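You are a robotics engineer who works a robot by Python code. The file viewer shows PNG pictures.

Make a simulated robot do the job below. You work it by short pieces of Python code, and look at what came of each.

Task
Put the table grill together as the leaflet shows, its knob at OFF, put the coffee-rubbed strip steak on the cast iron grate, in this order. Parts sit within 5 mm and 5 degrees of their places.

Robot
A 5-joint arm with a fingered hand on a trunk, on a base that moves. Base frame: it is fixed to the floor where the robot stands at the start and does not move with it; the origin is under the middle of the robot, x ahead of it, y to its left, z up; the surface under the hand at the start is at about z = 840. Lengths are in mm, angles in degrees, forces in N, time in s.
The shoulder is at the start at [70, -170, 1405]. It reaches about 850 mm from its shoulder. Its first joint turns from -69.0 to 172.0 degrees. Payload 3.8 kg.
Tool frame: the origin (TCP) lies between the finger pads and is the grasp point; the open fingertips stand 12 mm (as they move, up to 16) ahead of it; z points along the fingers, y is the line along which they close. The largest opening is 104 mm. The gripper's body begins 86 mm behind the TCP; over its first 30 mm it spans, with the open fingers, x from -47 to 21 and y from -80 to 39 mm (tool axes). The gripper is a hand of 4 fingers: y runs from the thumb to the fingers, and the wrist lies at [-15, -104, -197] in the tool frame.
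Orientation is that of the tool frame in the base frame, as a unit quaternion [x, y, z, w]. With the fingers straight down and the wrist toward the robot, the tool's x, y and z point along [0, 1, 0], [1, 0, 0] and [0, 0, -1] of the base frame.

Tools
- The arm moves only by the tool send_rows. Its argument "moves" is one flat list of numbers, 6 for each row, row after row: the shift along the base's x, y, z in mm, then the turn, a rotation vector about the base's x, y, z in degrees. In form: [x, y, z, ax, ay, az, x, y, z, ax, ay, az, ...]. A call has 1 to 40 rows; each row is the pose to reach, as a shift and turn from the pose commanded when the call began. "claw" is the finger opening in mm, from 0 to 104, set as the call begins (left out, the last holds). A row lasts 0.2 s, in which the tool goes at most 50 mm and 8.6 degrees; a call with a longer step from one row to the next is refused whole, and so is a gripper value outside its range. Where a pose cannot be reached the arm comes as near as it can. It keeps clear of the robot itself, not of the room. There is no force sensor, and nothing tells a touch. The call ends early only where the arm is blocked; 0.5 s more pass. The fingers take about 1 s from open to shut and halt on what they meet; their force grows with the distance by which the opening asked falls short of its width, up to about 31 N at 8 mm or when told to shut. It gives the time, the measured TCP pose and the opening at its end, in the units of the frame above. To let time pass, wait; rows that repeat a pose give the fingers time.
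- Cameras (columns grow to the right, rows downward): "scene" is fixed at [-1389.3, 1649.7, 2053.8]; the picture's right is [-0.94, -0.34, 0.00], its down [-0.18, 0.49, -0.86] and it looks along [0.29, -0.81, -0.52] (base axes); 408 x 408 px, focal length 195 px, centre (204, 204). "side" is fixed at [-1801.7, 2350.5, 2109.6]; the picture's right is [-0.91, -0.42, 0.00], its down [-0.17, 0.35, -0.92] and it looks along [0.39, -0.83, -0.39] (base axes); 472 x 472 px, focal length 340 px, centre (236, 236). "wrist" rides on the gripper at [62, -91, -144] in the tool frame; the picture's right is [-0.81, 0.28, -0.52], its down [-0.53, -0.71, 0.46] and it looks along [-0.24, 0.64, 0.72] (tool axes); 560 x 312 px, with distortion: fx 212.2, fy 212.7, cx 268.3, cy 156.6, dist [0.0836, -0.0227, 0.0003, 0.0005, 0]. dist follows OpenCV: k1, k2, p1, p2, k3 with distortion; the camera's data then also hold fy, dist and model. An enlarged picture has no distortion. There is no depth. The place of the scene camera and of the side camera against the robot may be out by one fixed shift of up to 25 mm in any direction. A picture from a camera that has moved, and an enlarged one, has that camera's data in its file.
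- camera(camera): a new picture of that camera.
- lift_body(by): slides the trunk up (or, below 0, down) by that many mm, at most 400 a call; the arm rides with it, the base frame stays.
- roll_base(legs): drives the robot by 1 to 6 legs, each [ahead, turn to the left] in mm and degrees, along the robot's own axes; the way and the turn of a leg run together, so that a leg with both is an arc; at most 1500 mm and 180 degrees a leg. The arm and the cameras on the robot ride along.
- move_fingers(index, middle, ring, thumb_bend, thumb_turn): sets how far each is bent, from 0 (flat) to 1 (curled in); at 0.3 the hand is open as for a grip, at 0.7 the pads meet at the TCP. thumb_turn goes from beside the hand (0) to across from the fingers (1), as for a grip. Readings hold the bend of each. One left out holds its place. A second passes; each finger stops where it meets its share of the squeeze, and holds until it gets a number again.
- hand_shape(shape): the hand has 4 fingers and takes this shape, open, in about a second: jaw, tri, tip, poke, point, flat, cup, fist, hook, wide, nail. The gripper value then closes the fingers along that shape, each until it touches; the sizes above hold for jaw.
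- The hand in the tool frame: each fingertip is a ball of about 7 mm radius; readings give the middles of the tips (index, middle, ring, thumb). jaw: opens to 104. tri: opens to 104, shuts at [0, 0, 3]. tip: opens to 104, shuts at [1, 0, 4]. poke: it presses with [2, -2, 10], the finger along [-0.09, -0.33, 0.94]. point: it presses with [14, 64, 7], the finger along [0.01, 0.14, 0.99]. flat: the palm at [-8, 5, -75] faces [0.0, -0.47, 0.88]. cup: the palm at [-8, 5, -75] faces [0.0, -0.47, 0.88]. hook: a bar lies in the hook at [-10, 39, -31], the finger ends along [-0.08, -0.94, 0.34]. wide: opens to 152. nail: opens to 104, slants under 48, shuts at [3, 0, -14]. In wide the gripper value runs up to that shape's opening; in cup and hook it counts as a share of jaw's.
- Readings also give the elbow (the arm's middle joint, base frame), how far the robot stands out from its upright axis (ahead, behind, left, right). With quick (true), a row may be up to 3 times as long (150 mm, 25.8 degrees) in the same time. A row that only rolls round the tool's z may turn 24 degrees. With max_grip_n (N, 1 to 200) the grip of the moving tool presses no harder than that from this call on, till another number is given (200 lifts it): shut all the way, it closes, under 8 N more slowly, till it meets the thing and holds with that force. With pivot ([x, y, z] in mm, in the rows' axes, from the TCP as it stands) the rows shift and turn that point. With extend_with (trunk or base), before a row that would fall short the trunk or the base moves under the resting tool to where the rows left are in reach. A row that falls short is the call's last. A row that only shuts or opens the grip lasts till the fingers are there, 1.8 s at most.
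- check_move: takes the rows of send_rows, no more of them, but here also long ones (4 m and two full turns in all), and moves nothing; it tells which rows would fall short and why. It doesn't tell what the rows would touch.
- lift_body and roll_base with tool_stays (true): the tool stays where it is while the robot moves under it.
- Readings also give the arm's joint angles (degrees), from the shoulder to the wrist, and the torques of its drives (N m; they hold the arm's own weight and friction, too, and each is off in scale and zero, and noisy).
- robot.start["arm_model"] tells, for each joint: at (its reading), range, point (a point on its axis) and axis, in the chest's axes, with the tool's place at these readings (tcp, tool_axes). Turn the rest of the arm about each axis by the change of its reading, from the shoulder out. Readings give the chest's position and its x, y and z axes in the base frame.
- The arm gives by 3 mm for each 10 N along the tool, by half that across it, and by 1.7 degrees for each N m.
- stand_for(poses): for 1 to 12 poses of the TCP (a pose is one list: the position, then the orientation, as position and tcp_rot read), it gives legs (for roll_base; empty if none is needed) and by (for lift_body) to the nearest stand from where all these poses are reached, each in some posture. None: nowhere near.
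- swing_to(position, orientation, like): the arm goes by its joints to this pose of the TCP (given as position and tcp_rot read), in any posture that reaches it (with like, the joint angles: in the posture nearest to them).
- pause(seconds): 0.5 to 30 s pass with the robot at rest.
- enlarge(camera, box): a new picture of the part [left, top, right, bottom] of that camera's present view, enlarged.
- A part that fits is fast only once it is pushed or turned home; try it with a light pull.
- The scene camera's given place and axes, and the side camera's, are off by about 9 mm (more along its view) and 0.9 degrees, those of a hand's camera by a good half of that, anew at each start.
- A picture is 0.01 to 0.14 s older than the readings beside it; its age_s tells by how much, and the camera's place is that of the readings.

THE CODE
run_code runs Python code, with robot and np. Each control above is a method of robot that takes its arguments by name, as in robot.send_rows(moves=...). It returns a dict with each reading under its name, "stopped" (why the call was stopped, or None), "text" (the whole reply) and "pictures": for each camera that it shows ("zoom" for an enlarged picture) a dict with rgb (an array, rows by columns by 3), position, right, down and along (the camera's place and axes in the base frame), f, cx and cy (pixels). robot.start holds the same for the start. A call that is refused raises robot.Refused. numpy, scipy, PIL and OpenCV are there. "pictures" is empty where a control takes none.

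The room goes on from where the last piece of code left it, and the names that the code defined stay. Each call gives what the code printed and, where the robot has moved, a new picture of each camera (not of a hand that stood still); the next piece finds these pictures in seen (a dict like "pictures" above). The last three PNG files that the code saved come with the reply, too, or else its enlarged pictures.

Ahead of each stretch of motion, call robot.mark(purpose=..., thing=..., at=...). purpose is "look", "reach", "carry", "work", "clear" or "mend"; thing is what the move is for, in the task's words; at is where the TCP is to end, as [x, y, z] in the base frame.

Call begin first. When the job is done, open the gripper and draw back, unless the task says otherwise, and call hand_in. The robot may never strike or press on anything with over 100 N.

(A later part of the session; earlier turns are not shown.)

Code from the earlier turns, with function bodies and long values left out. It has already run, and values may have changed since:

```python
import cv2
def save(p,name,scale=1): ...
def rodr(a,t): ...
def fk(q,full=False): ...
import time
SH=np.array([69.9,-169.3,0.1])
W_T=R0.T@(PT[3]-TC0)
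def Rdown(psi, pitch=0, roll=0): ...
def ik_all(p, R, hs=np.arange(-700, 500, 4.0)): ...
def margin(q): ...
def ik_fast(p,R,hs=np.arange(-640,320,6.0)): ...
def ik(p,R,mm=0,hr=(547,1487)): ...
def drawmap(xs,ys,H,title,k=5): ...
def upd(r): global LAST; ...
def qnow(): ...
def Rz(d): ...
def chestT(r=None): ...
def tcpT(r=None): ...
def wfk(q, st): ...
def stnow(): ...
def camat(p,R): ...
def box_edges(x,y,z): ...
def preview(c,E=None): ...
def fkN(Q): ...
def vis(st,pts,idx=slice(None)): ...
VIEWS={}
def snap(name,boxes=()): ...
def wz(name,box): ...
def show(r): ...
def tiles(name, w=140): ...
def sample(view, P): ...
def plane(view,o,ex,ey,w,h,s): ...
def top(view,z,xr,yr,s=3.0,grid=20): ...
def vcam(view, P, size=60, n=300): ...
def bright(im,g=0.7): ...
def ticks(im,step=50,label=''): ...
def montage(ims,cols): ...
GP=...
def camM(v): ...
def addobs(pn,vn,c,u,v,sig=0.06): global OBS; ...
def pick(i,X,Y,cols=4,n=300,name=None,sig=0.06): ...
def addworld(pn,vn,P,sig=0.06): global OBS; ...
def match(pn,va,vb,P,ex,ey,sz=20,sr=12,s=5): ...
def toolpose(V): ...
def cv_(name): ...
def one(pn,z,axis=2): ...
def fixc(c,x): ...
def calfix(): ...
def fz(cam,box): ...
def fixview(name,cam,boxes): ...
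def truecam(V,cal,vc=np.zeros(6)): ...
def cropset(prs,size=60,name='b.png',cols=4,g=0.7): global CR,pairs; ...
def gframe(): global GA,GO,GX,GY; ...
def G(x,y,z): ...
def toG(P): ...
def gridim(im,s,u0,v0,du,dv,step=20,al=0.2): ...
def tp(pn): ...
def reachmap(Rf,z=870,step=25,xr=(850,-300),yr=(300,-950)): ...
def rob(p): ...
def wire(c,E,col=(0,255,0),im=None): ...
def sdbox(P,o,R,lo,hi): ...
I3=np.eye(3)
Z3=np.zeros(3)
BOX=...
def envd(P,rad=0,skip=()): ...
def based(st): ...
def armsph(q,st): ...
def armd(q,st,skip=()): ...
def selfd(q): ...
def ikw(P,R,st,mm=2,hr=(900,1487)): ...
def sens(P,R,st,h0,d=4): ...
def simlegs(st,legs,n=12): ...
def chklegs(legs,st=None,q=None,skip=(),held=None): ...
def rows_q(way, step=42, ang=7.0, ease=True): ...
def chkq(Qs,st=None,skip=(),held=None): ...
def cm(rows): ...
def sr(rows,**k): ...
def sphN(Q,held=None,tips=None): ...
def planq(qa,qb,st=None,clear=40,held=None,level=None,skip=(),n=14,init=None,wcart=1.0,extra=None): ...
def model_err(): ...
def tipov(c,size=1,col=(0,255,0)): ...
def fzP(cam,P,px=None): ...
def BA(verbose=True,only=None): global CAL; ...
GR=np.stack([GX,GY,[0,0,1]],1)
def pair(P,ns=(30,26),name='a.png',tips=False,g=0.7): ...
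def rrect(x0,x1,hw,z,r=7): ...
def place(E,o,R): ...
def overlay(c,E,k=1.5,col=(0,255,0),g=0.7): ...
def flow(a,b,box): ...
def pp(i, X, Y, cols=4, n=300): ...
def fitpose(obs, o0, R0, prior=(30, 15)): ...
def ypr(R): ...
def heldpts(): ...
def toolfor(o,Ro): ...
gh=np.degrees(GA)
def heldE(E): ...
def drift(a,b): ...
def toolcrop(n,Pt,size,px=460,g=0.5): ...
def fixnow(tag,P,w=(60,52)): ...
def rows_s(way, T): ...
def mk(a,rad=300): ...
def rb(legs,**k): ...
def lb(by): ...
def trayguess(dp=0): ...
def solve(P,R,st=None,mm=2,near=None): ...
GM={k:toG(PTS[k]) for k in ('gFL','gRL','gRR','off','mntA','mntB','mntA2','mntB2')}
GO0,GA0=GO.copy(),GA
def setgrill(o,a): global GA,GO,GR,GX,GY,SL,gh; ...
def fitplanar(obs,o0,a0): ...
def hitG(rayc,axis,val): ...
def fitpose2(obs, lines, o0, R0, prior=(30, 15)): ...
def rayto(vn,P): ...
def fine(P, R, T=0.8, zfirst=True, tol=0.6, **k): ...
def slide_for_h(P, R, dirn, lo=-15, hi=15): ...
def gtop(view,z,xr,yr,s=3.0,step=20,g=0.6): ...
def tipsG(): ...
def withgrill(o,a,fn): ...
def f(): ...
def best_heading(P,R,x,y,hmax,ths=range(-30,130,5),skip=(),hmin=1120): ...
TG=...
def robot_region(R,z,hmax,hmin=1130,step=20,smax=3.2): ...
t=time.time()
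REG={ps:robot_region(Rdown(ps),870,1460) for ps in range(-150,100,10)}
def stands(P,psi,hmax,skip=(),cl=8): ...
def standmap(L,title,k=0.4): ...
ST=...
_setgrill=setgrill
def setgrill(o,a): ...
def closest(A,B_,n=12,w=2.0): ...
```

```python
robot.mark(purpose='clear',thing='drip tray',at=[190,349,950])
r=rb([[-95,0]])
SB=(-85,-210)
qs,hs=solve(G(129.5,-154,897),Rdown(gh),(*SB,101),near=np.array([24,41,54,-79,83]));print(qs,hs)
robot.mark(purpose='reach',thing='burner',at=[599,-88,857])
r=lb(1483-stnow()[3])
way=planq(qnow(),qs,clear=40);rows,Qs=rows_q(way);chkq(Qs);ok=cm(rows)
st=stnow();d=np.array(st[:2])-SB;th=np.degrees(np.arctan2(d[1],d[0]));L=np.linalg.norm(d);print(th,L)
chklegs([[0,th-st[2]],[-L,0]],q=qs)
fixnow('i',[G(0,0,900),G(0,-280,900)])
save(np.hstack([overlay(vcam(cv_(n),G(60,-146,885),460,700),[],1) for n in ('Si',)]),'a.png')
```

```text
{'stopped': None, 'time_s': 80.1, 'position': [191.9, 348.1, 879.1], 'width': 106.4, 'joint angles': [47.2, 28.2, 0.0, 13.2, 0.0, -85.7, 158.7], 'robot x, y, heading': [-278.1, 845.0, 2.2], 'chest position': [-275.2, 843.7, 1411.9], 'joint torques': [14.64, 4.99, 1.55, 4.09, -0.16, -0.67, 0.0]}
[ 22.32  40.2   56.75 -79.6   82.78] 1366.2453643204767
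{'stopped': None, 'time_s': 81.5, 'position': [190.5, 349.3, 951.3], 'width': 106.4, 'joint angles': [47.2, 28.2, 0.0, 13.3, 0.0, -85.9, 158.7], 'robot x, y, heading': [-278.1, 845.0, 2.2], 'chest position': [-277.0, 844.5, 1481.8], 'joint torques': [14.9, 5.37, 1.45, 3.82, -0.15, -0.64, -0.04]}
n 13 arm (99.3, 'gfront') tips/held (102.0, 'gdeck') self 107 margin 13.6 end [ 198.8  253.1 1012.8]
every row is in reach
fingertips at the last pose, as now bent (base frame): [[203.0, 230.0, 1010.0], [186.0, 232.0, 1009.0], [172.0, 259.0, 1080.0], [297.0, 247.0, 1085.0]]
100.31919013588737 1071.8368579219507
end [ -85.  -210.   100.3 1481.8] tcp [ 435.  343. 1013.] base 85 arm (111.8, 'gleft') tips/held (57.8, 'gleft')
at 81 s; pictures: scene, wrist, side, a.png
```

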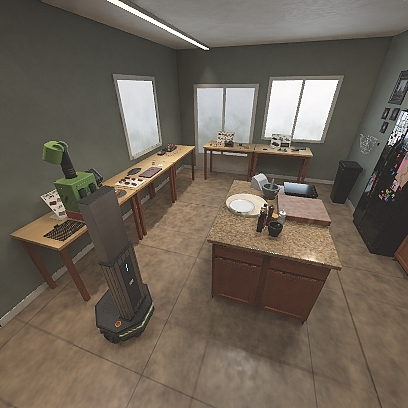

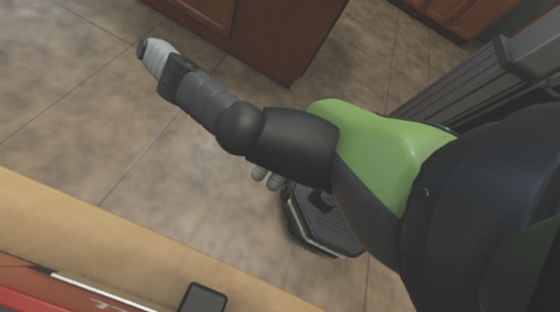

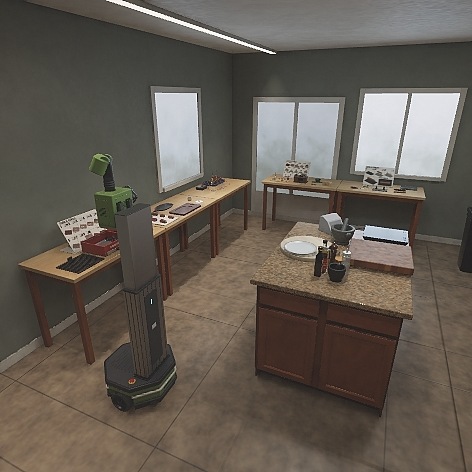

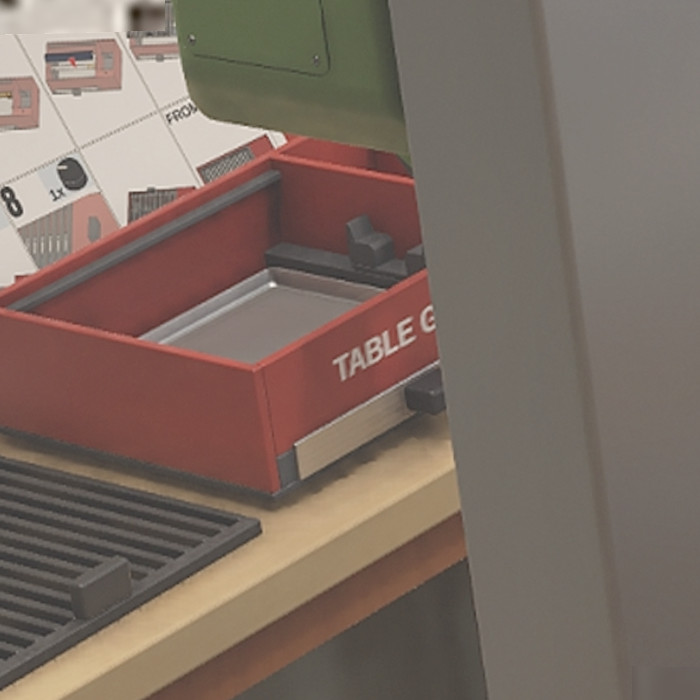

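```python
if ok:
    r=sr(rows,claw=36);print(r['fingertips'],r['bend'])
    st=stnow();d=np.array(st[:2])-SB;th=np.degrees(np.arctan2(d[1],d[0]));L=np.linalg.norm(d)
    for l in (700,800,850,900,L): print(l,camat(*wfk(qnow(),simlegs(st,[[0,th-st[2]],[-l,0]])[-1]))['position'])
    r=rb([[0,th-st[2]],[-880,0]]);print(r['fingertips'],r['bend'])
    snap('h1');tiles('h1');save(bright(top(cv_('h1'),851.6,(230,560),(480,850),3.2,20),0.55),'a.png')
```

```text
{'stopped': None, 'time_s': 84.9, 'position': [197.9, 251.3, 1012.4], 'width': 35.0, 'joint angles': [22.4, 40.2, 0.0, 56.5, 0.0, -79.7, 82.8], 'robot x, y, heading': [-278.1, 845.0, 2.2], 'chest position': [-277.0, 844.5, 1481.8], 'joint torques': [10.37, 10.24, 1.62, 4.55, -0.15, -0.05, 0.04]}
[[9.1, 25.5, 3.6], [-9.1, 24.8, 3.9], [-24.6, -6.5, -55.2], [-0.6, -25.1, 3.0]] [0.56, 0.56, 0.95, 0.57, 1.0]
700 [ 274.91  768.94 1154.64]
800 [ 292.83  670.56 1154.64]
850 [ 301.78  621.37 1154.64]
900 [ 310.74  572.17 1154.64]
1071.8368579219507 [ 341.52  403.12 1154.64]
{'stopped': None, 'time_s': 93.5, 'position': [398.6, 554.3, 1012.6], 'width': 35.0, 'joint angles': [22.1, 40.3, 0.0, 56.8, 0.0, -79.6, 82.6], 'robot x, y, heading': [-111.1, -9.1, 101.6], 'chest position': [-108.1, -9.5, 1481.7], 'joint torques': [11.06, 9.69, 1.54, 4.41, -0.15, -0.03, -0.01]}
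[[9.1, 25.5, 3.6], [-9.1, 24.8, 3.9], [-24.6, -6.5, -55.2], [-0.6, -25.1, 3.0]] [0.56, 0.56, 0.95, 0.57, 1.0]
at 94 s; pictures: scene, wrist, side, a.png
```

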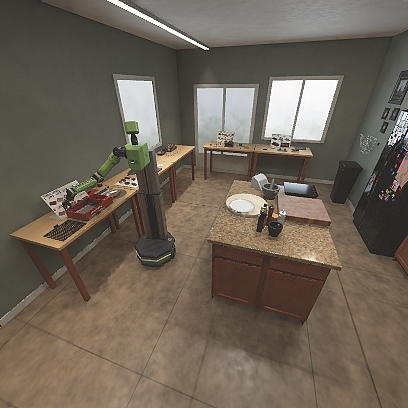

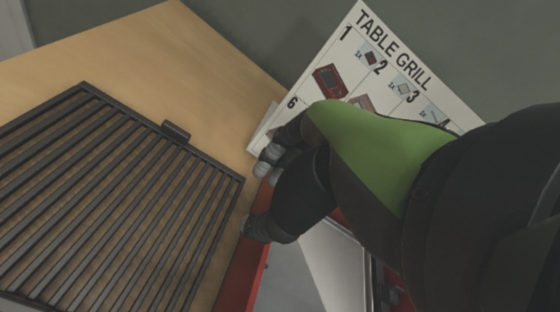

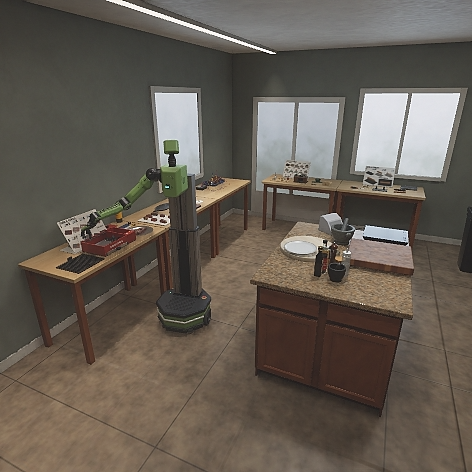

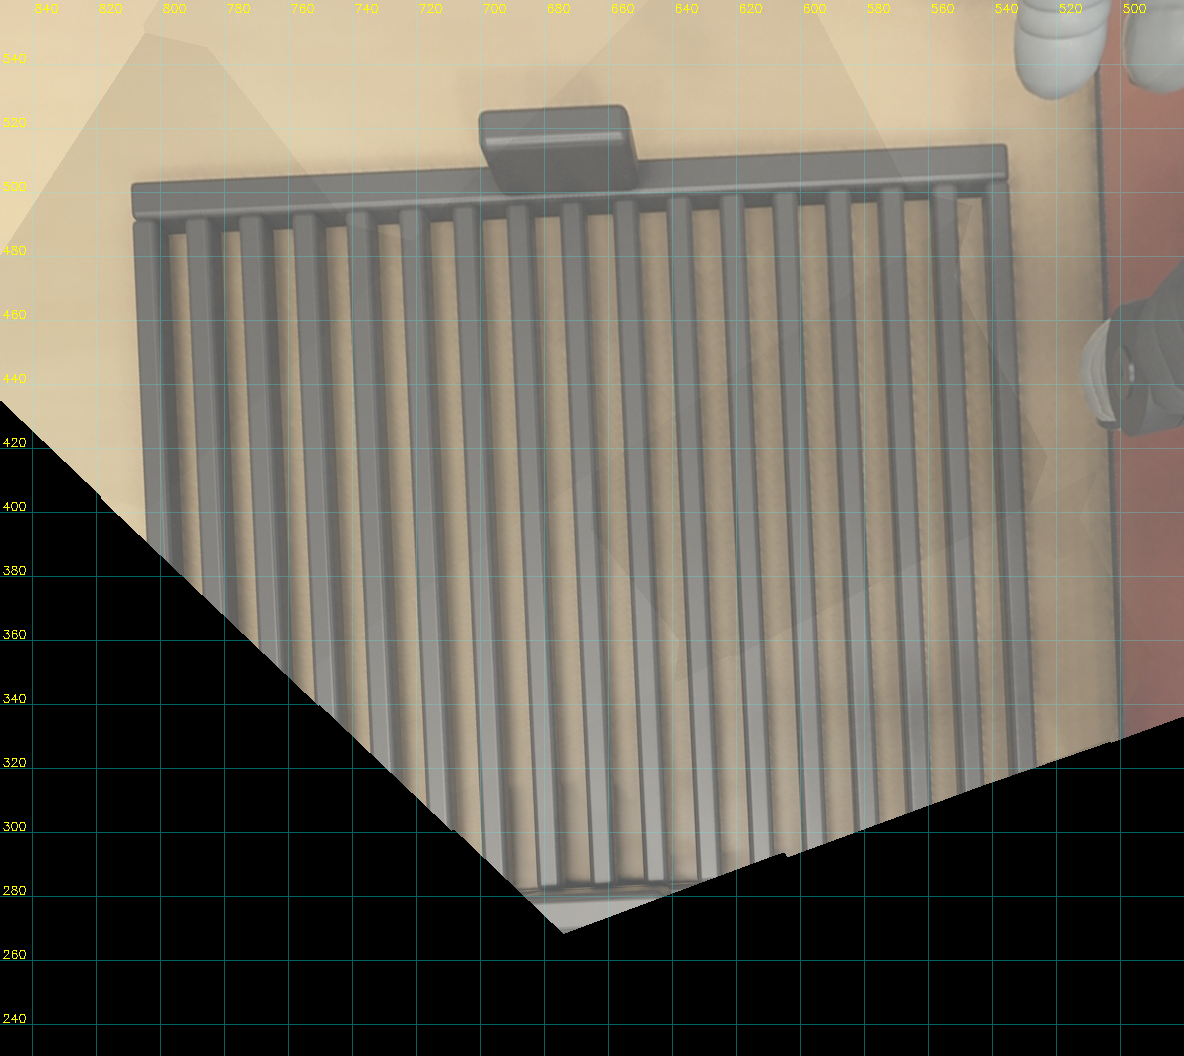

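```python
st=stnow();d=np.array(st[:2])-SB;print(np.degrees(np.arctan2(d[1],d[0])),np.linalg.norm(d))
r=rb([[-203,-5]]);print(stnow())
snap('h2');tiles('h2')
save(gtop(cv_('h2'),899,(-20,280),(-410,20),3.1,20,0.55),'a.png')
fixnow('j',[G(0,0,900),G(0,-400,900),G(260,0,930),G(260,-400,930)])
GM['gFR']=np.array([0,-398.6,940.])
for k in GM: GP[k+'n']=G(*GM[k])
cropset([(k+'n',v) for v in ('Sj','Cj') for k in ('gFL','gRL','gRR','gFR')]+[(k+'n','h2') for k in ('gRL','mntA','mntB','mntA2')],40,'b.png',4)
```

```text
96.57218258163755 201.82631146607224
{'stopped': None, 'time_s': 95.6, 'position': [477.1, 307.6, 1014.0], 'width': 35.0, 'joint angles': [22.1, 40.3, 0.0, 56.9, 0.0, -79.6, 82.6], 'robot x, y, heading': [-76.7, -208.3, 96.7], 'chest position': [-76.3, -209.9, 1481.2], 'joint torques': [10.69, 10.07, 1.4, 4.23, -0.16, 0.03, 0.0]}
[ -76.3  -209.9    96.68 1481.2 ]
at 96 s; pictures: scene, wrist, side, a.png, b.png
```

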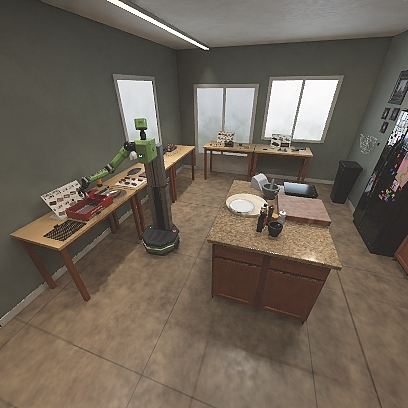

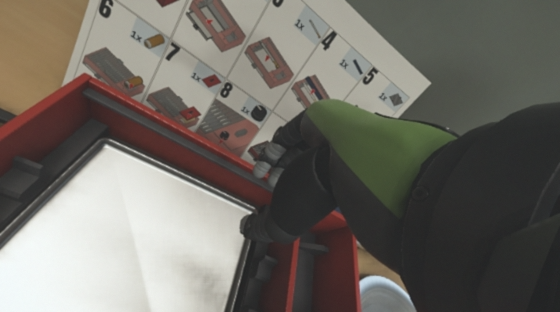

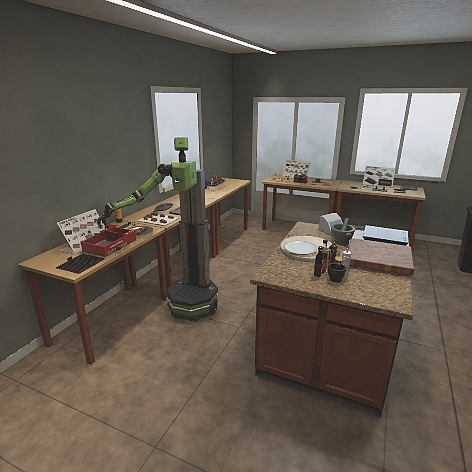

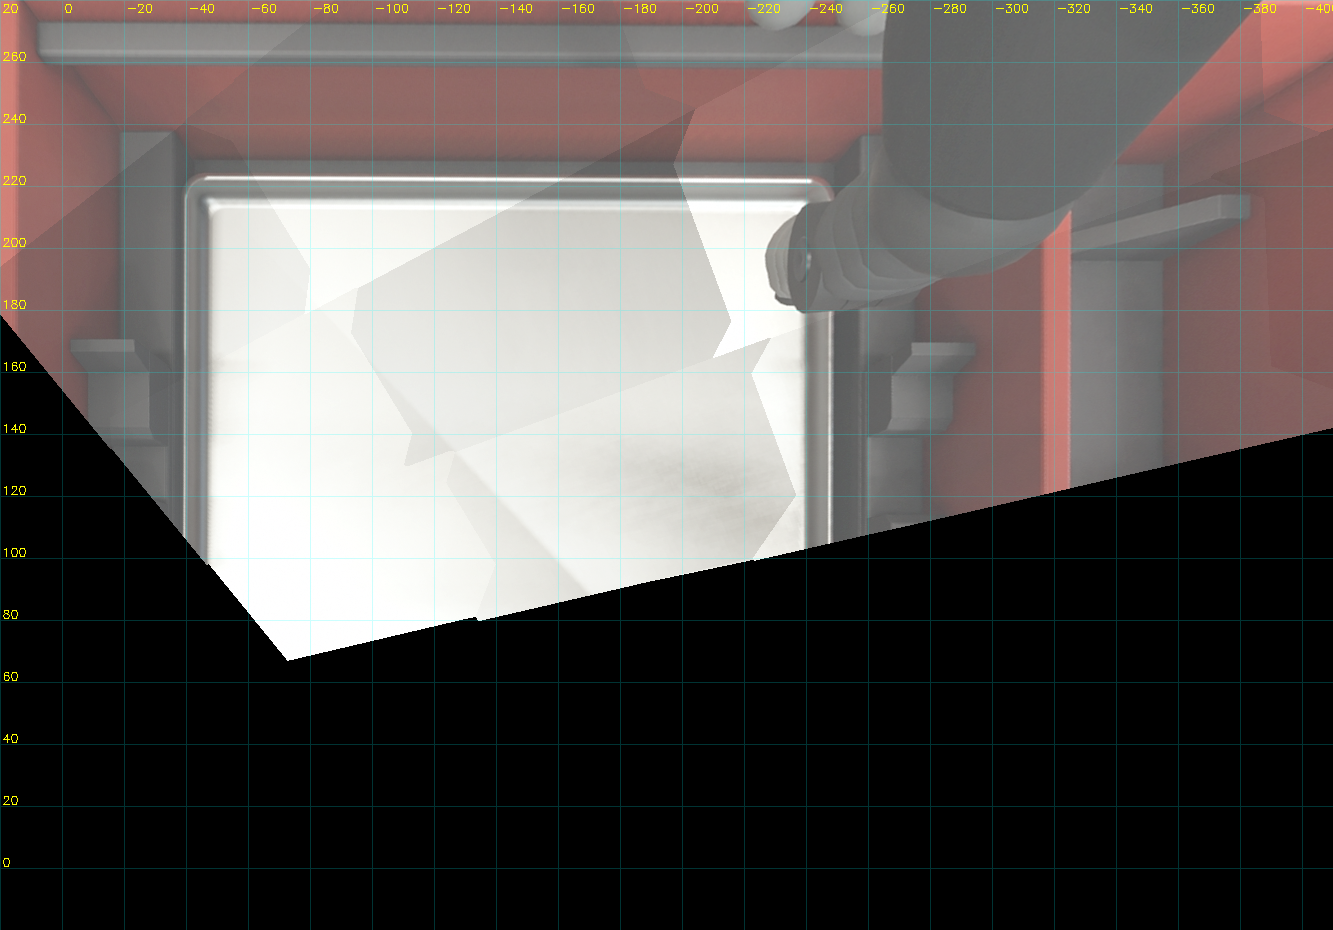

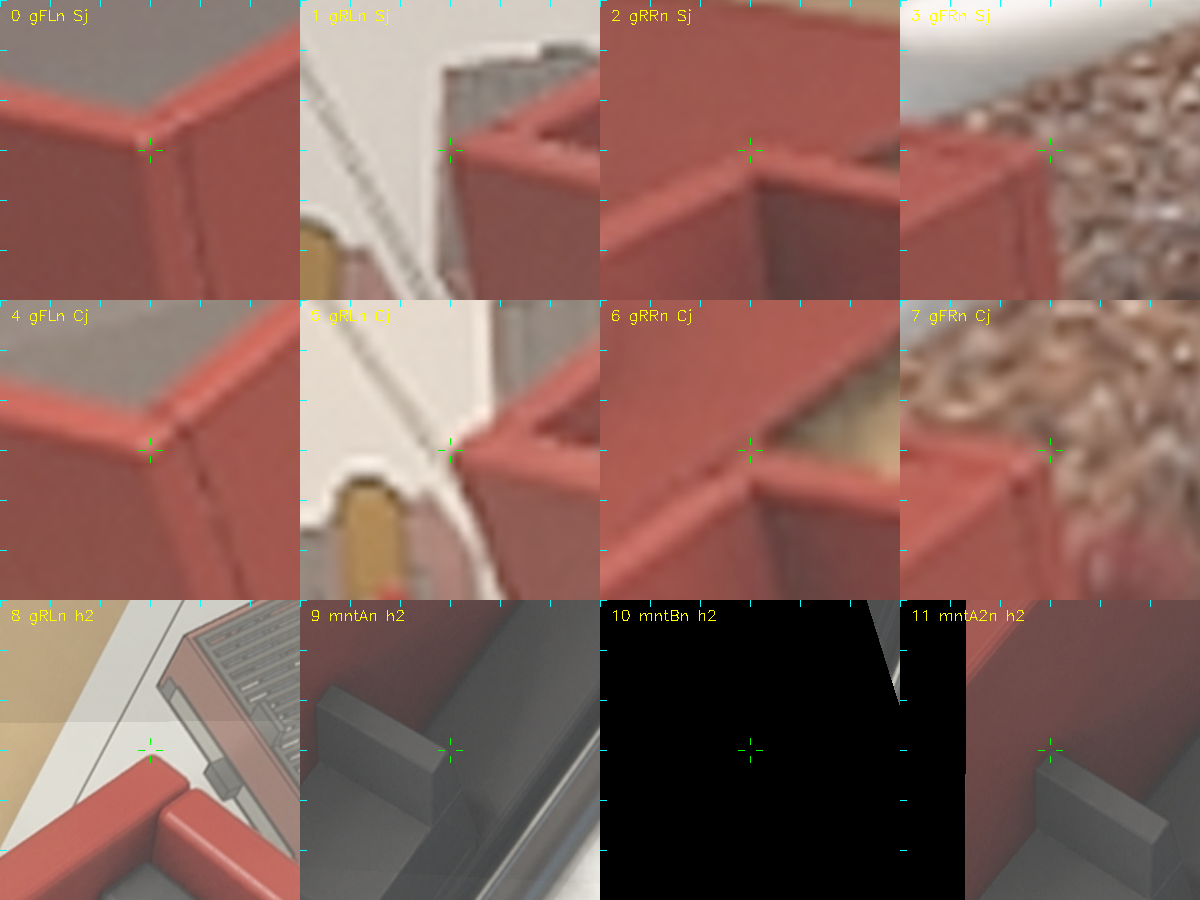

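```python
a=np.hstack([gtop(cv_('h2'),940,(190,270),(-40,10),6,10),gtop(cv_('h2'),940,(130,210),(-310,-260),6,10)])
b=withgrill(GO0,GA0,lambda:np.hstack([gtop(cv_('v2'),940,(100,180),(-40,10),6,10),gtop(cv_('v2'),940,(100,180),(-310,-260),6,10)]))
save(np.hstack([a,b]),'a.png')
pb2=np.array([581.5,143,844.]);pt2=np.array([731,143,1105.]);e2=(pb2-pt2)/np.linalg.norm(pb2-pt2)
save(bright(plane(cv_('h2'),pt2+[0,425,0]+e2*20,[0,-1,0],e2,345,265,4),0.9),'b.png')
```

```text
at 96 s; pictures: a.png, b.png
```

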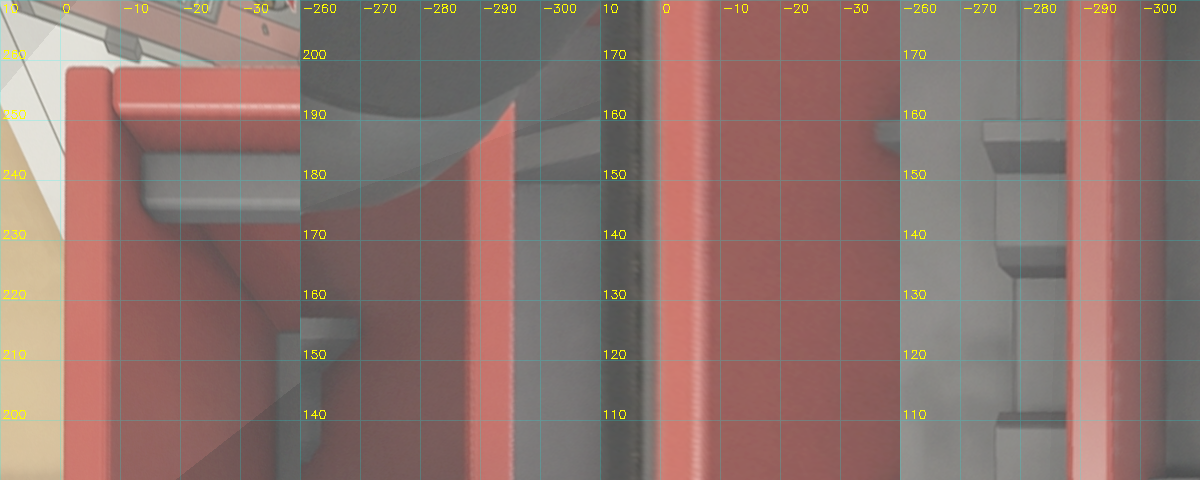

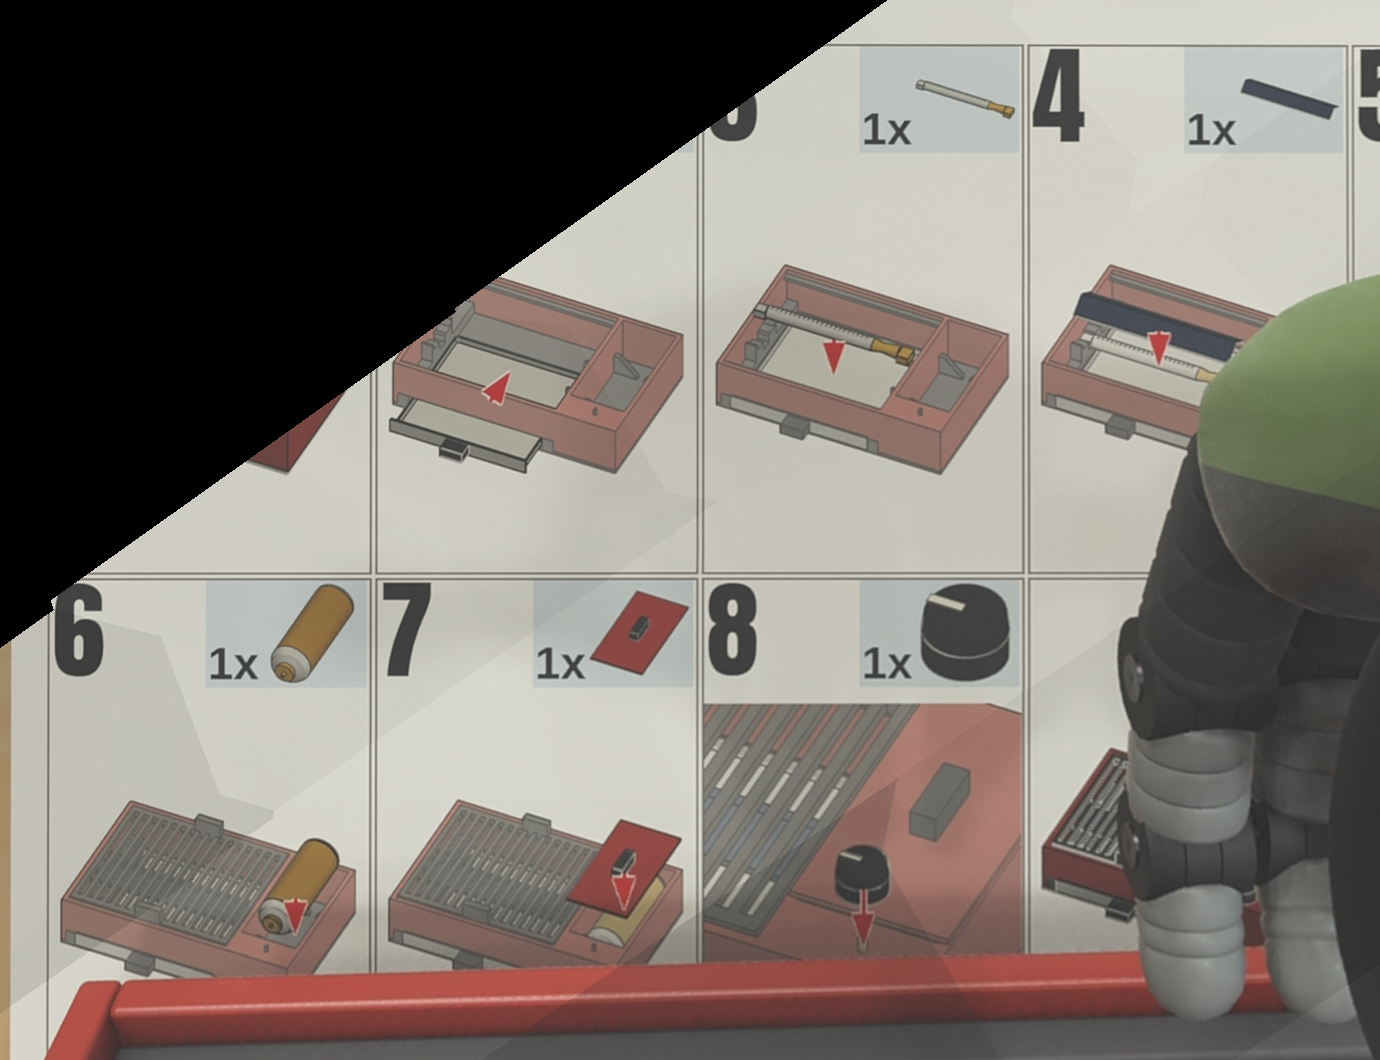

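```python
_setgrill2=_setgrill
def setgrill(o,a):
    _setgrill2(o,a);BOX.pop('grill')
    for k,(lo,hi) in {'gfront':([0,-400,840],[8,0,940]),'grear':([251,-400,840],[259,0,940]),'gleft':([0,-8.5,840],[259,0,940]),'gright':([0,-399,840],[259,-391,940]),'gdiv':([0,-296,840],[259,-287.7,940]),'gdeck':([0,-399,840],[50,-287,953]),'gfloor':([0,-399,840],[259,0,858])}.items(): BOX[k]=(GO,GR,lo,hi)
setgrill(GO,GA)
st=stnow();Pb=np.array([598.7,-86,857.]);Rb=Rdown(1.3)
for th in (48,50,52,54):
    q,h=solve(Pb,Rb,(st[0],st[1],th));print(th,q.round(1),round(h),sens(Pb,Rb,(st[0],st[1],th),h))
qb,hb=solve(Pb,Rb,(st[0],st[1],50))
way=planq(qnow(),qb,clear=30,n=8);rows,Qs=rows_q(way);chkq(Qs);ok=cm(rows)
chklegs([[0,50-st[2]]],q=qb)
```

```text
48 [ 15.2  26.5  81.3 -70.4  45.7] 1330 2.2
50 [ 13.2  27.5  77.  -65.2  48.4] 1359 1.9
52 [ 11.6  28.5  72.9 -60.6  50.9] 1384 1.6
54 [ 10.3  29.4  68.9 -56.4  53.3] 1406 1.4
n 9 arm (78.7, 'gfront') tips/held (25.8, 'gfront') self 97 margin 36.0 end [296.8 366.3 979.3]
every row is in reach
fingertips at the last pose, as now bent (base frame): [[306.0, 392.0, 976.0], [319.0, 380.0, 976.0], [310.0, 346.0, 1036.0], [278.0, 348.0, 977.0]]
end [ -76.3 -209.9   50.  1481.2] tcp [599. -86. 979.] base 76 arm (78.3, 'grear') tips/held (25.4, 'gdiv')
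at 96 s; pictures: scene, wrist, side
```

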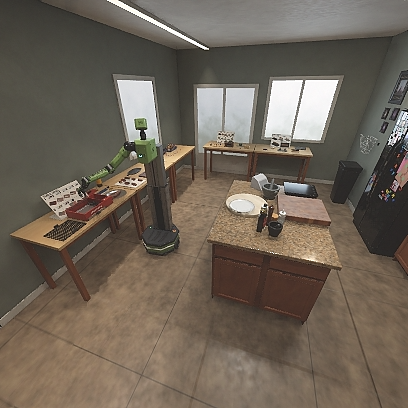

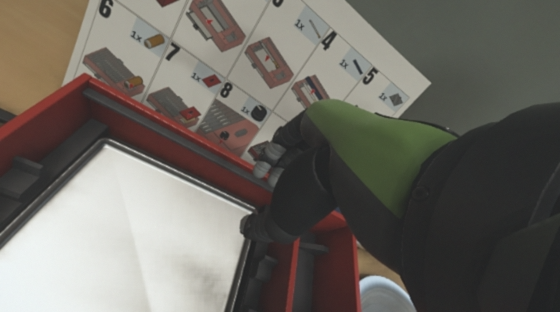

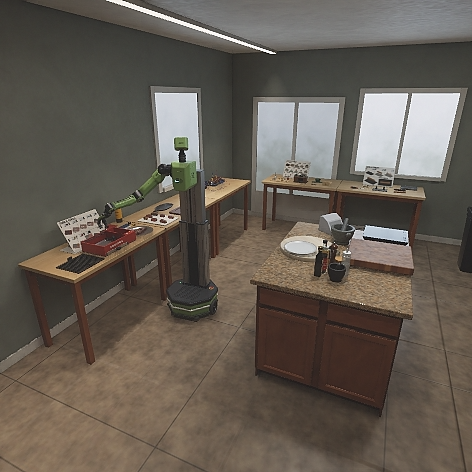

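```python
r=sr(rows,claw=32)
r=rb([[0,73-stnow()[2]]]);snap('h3');tiles('h3')
r=rb([[0,50-stnow()[2]]]);print(r['fingertips']);snap('h4');tiles('h4')
save(np.hstack([gtop(cv_('h3'),z,(-10,270),(-410,-270),3.6,20,0.55) for z in (940,880)]),'a.png')
save(bright(top(cv_('h4'),852.5,(560,870),(-280,120),3.3,20)),'b.png')
```

```text
{'stopped': None, 'time_s': 97.7, 'position': [297.2, 366.6, 979.5], 'width': 31.6, 'joint angles': [12.7, 27.6, 0.0, 77.4, 0.0, -65.0, 48.6], 'robot x, y, heading': [-76.7, -208.3, 96.7], 'chest position': [-76.4, -207.9, 1482.0], 'joint torques': [10.36, 6.1, 1.57, 5.12, -0.14, 0.36, 0.02]}
{'stopped': None, 'time_s': 99.6, 'position': [493.1, 172.4, 980.9], 'width': 31.6, 'joint angles': [12.8, 27.5, 0.0, 77.2, 0.0, -64.9, 48.7], 'robot x, y, heading': [-79.5, -209.5, 73.3], 'chest position': [-76.1, -208.3, 1482.0], 'joint torques': [10.92, 5.89, 1.52, 4.89, -0.15, 0.34, -0.02]}
{'stopped': None, 'time_s': 101.5, 'position': [597.1, -82.6, 978.1], 'width': 31.6, 'joint angles': [12.8, 27.5, 0.0, 77.3, 0.0, -65.0, 48.7], 'robot x, y, heading': [-78.6, -211.9, 50.3], 'chest position': [-76.2, -208.3, 1482.0], 'joint torques': [10.92, 5.57, 1.58, 4.89, -0.13, 0.36, -0.04]}
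[[9.1, 23.1, 4.7], [-8.6, 23.1, 4.0], [-24.6, -6.5, -55.2], [-0.6, -24.2, 3.1]]
at 102 s; pictures: scene, wrist, side, a.png, b.png
```

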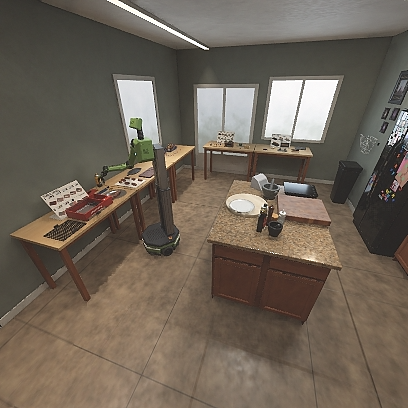

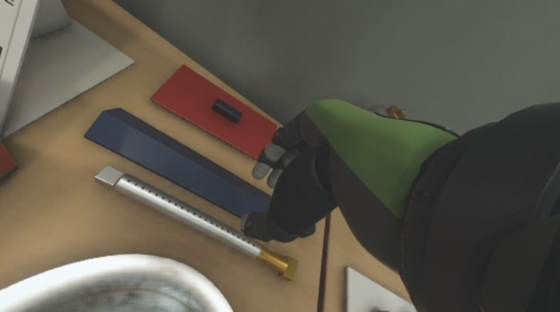

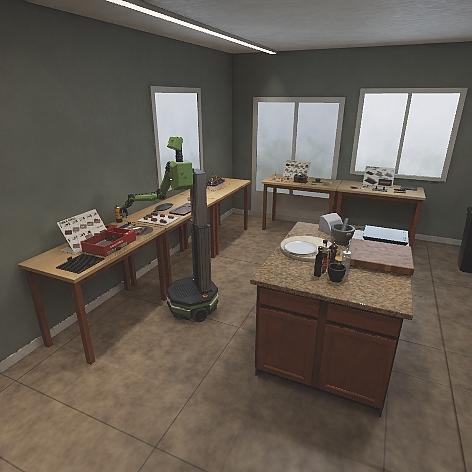

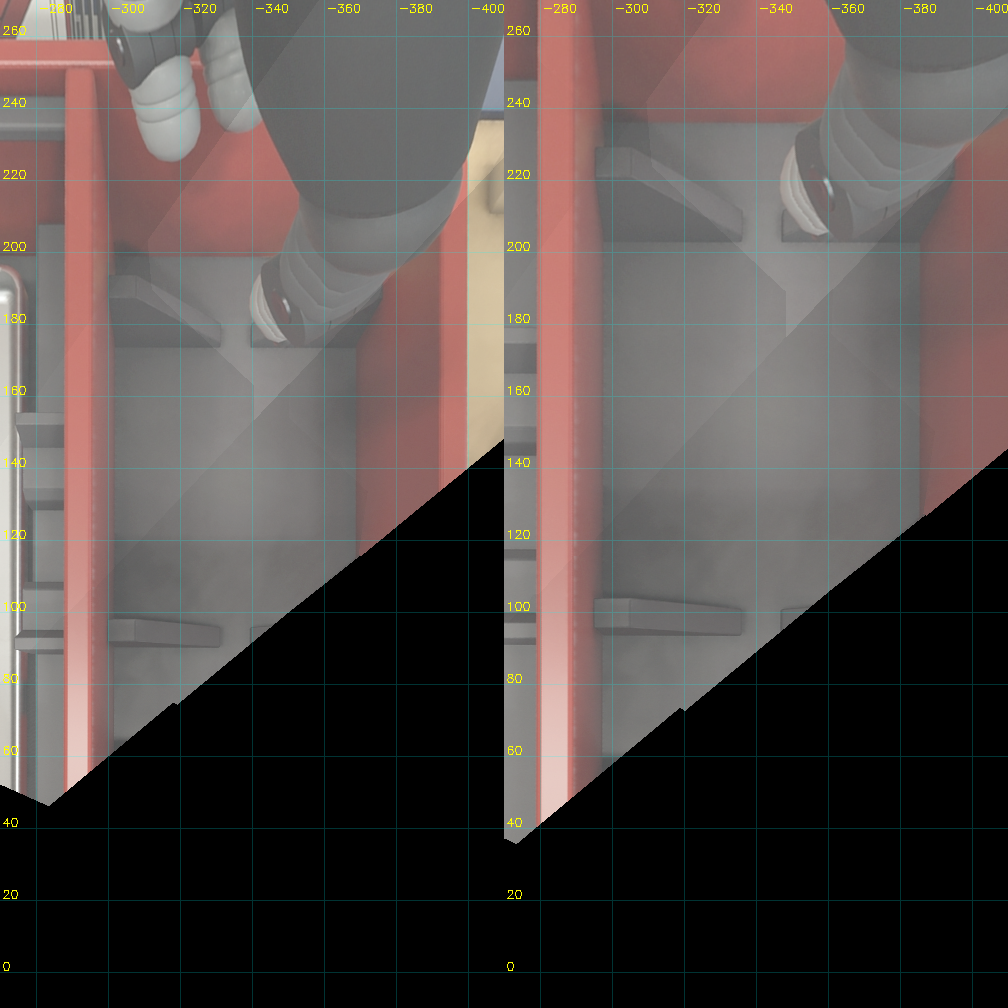

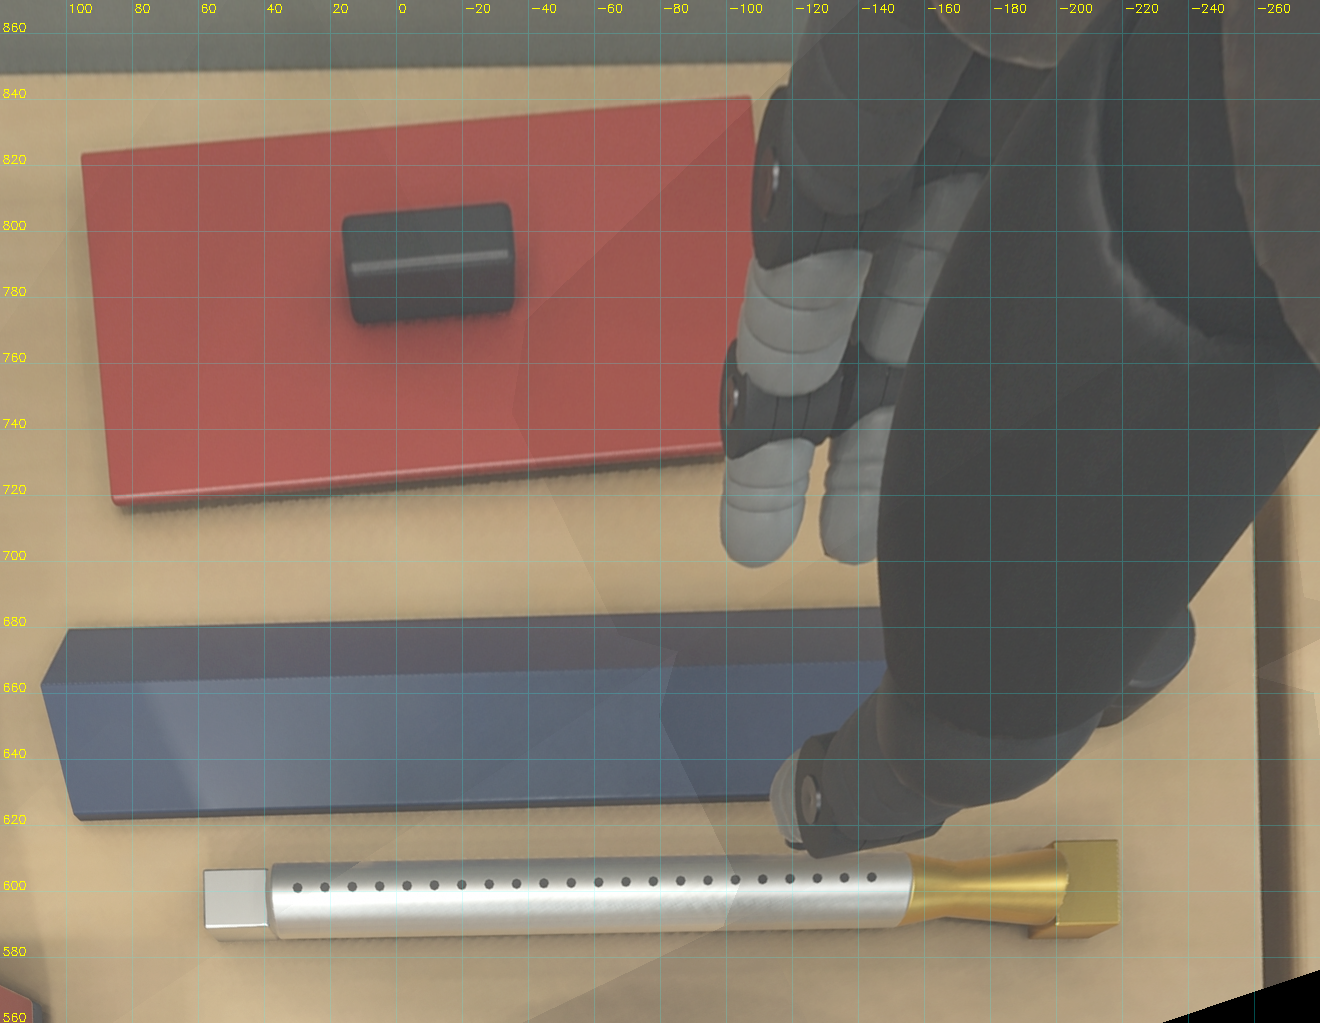

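```python
robot.mark(purpose='reach',thing='burner',at=[597,-83,856])
r=lb(856.3-toolpose(VIEWS['h4'])[0][2]);print(r['fingertips'])
if r['stopped'] is None:
    r=sr([0]*6,claw=0,max_grip_n=20);print(r['fingertips'],r['bend'])
snap('b0');tiles('b0')
save(bright(top(cv_('b0'),852.5,(560,660),(-240,80),4.2,10)),'b.png')
```

```text
{'stopped': None, 'time_s': 103.5, 'position': [597.9, -82.2, 857.6], 'width': 31.6, 'joint angles': [12.9, 27.4, 0.0, 76.8, 0.0, -64.6, 48.6], 'robot x, y, heading': [-78.6, -211.9, 50.3], 'chest position': [-77.3, -208.1, 1362.1], 'joint torques': [10.63, 5.74, 1.5, 4.8, -0.13, 0.39, -0.01]}
[[9.1, 23.1, 4.7], [-8.6, 23.1, 4.0], [-24.6, -6.5, -55.2], [-0.6, -24.2, 3.1]]
{'stopped': None, 'time_s': 104.8, 'position': [596.6, -82.1, 856.0], 'width': 16.2, 'joint angles': [12.9, 27.4, 0.0, 76.8, 0.0, -64.5, 48.6], 'robot x, y, heading': [-78.6, -211.9, 50.3], 'chest position': [-77.0, -208.1, 1362.1], 'joint torques': [10.45, 6.73, 1.6, 4.9, -0.15, 0.23, -0.01]}
[[8.4, 16.1, 3.8], [-9.0, 15.8, 3.7], [-25.0, -6.7, -59.8], [0.1, -14.9, 2.8]] [0.63, 0.63, 0.98, 0.65, 1.0]
at 105 s; pictures: scene, wrist, side, b.png
```

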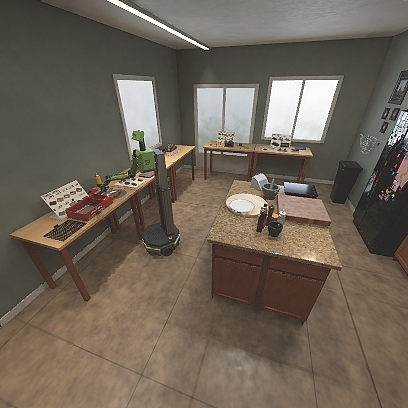

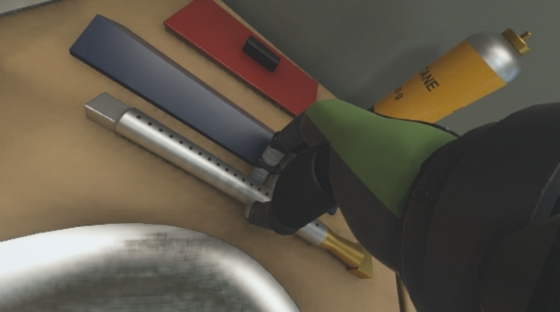

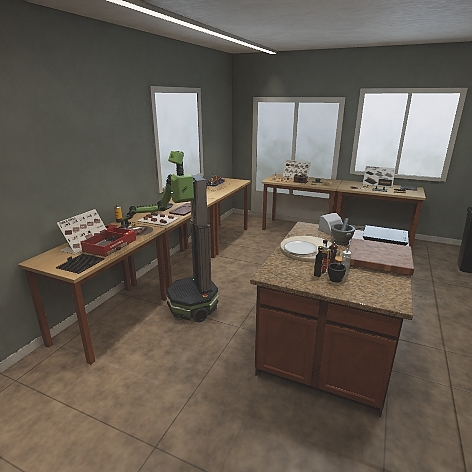

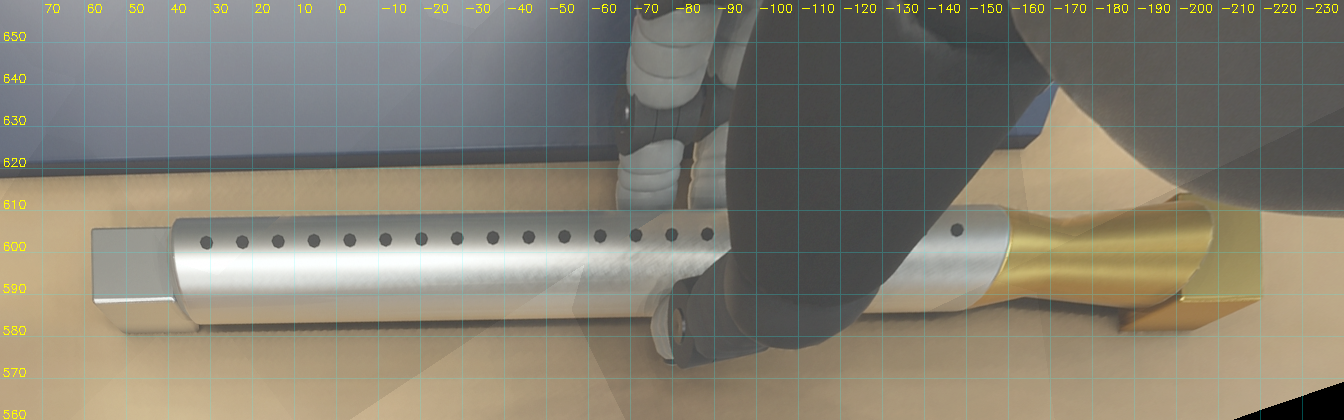

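```python
robot.mark(purpose='carry',thing='burner',at=G(129.5,-150,897).round(0).tolist())
r=lb(1484-stnow()[3]);print(r['fingertips'])
snap('b1');tiles('b1')
BM={'bA':[-8.5,138,0],'bB':[8.5,138,0],'bC':[-12.5,-138,0.6],'bD':[12.5,-138,0.6],'bE':[-8.5,119,0],'bF':[-8.5,138,-11]}
p,R=toolpose(VIEWS['b0']);o=np.array([598.8,-80.2,852.7]);Ro=Rz(1.0);HO=R.T@(o-p);HR=R.T@Ro
def guess(M,vn=None):
    p,R=toolpose(VIEWS[vn]) if vn else tcpT();o=p+R@HO;Ro=R@HR
    for k,m in M.items(): GP[k]=o+Ro@m
    return o,Ro
guess(BM,'b0')
for k in BM: GP[k+'0']=GP[k]
o,Ro=guess(BM,'b1');fixnow('k',[GP['bA'],GP['bC']])
cropset([('bA0','b0'),('bC0','b0'),('bA','b1'),('bC','b1'),('bA','Sk'),('bC','Sk'),('bA','Ck'),('bC','Ck')],50,'b.png',4)
```

```text
{'stopped': None, 'time_s': 106.7, 'position': [596.4, -83.2, 977.6], 'width': 16.0, 'joint angles': [12.8, 27.5, 0.0, 77.2, 0.0, -64.9, 48.7], 'robot x, y, heading': [-78.6, -211.9, 50.3], 'chest position': [-76.7, -209.3, 1480.8], 'joint torques': [11.06, 6.99, 1.49, 5.82, -0.15, 0.32, 0.03]}
[[8.2, 16.0, 4.1], [-10.0, 16.0, 4.2], [-24.6, -5.6, -66.1], [0.1, -14.9, 2.8]]
at 107 s; pictures: scene, wrist, side, b.png
```

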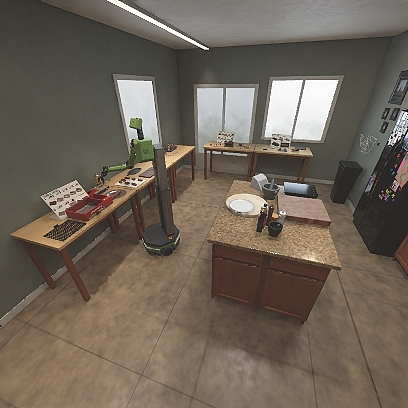

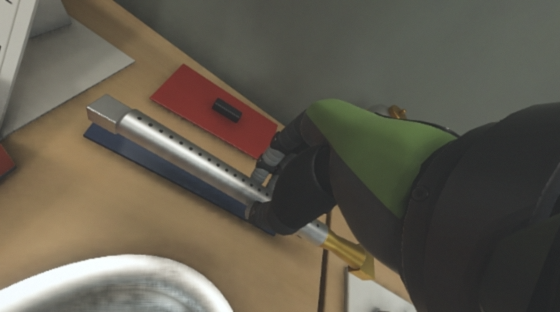

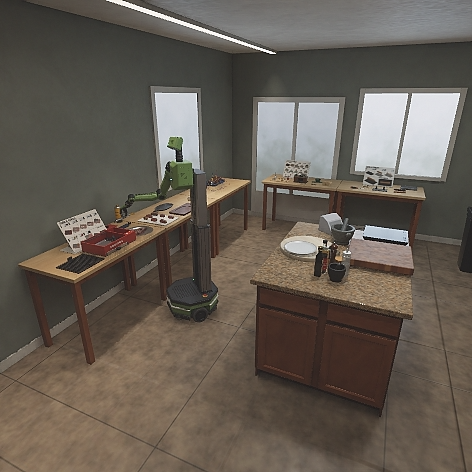

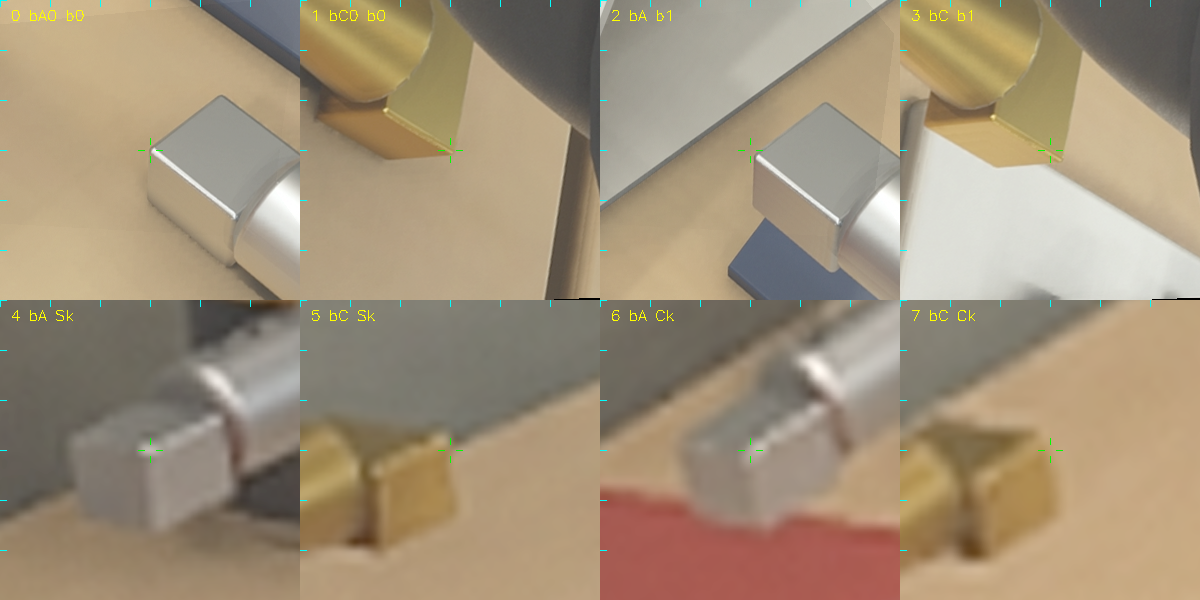

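```python
ob=[(BM['bA'],pp(2,756,156),.3),(BM['bB'],pp(2,826,102),.3),(BM['bE'],pp(2,839,222),.3),(BM['bC'],pp(3,1063,160),.4),([-12.5,-119,0.6],pp(3,994,117),.4),(BM['bA'],pp(4,147,449),1),(BM['bC'],pp(5,447,436),1),(BM['bA'],pp(6,750,452),1),(BM['bC'],pp(7,1043,433),1)]
o,Ro=fitpose2(ob,[],o,Ro,(3,2));print(o,ypr(Ro));p,R=toolpose(VIEWS['b1']);HO=R.T@(o-p);HR=R.T@Ro
TRP=np.array([[x,y,z] for x in (-12,12) for y in np.linspace(-138,138,9) for z in (-11,8)],float)
BE=box_edges((-8.5,8.5),(119,138),(-11,0))+box_edges((-12.5,12.5),(-138,-119),(-11,0.6))
Pp,Rp=toolfor(G(129.5,-148,893.3),GR);st=stnow()
for th in (98,100,102,104):
    q,h=solve(Pp,Rp,(st[0],st[1],th));print(th,q.round(1),round(h),sens(Pp,Rp,(st[0],st[1],th),h))
s1=chklegs([[0,101-st[2]]],held=heldpts())
qs,hs=solve(Pp,Rp,s1);way=planq(qnow(),qs,s1,clear=25,n=8,held=heldpts(),level=(HR[:,2],np.array([0,0,1.]),100));rows,Qs=rows_q(way,30,5.5);chkq(Qs,s1,held=heldpts())
```

```text
res [0.7 0.1 0.2 0.6 0.7 1.2 1.9 0.3 2.1] [] sd [0.2  0.29 0.32 0.18 1.38 0.13]
[598.1  -81.97 975.41] [ 0.53  0.15 -0.95]
98 [ 24.8  40.5  70.1 -91.6  78.7] 1293 3.3
100 [ 21.9  40.   63.2 -83.7  82.2] 1343 2.2
102 [ 20.4  39.8  56.6 -77.1  84.7] 1380 1.8
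104 [ 19.8  39.8  50.  -71.3  86.7] 1409 1.5
end [ -76.7 -209.3  101.  1480.8] tcp [251. 392. 977.] base 77 arm (76.4, 'gdiv') tips/held (21.8, 'gfront')
n 10 arm (78.5, 'gfront') tips/held (26.5, 'gfront') self 100 margin 34.7 end [ 426.6  353.6 1014.4]
at 107 s; pictures: none, as the robot has not moved
```

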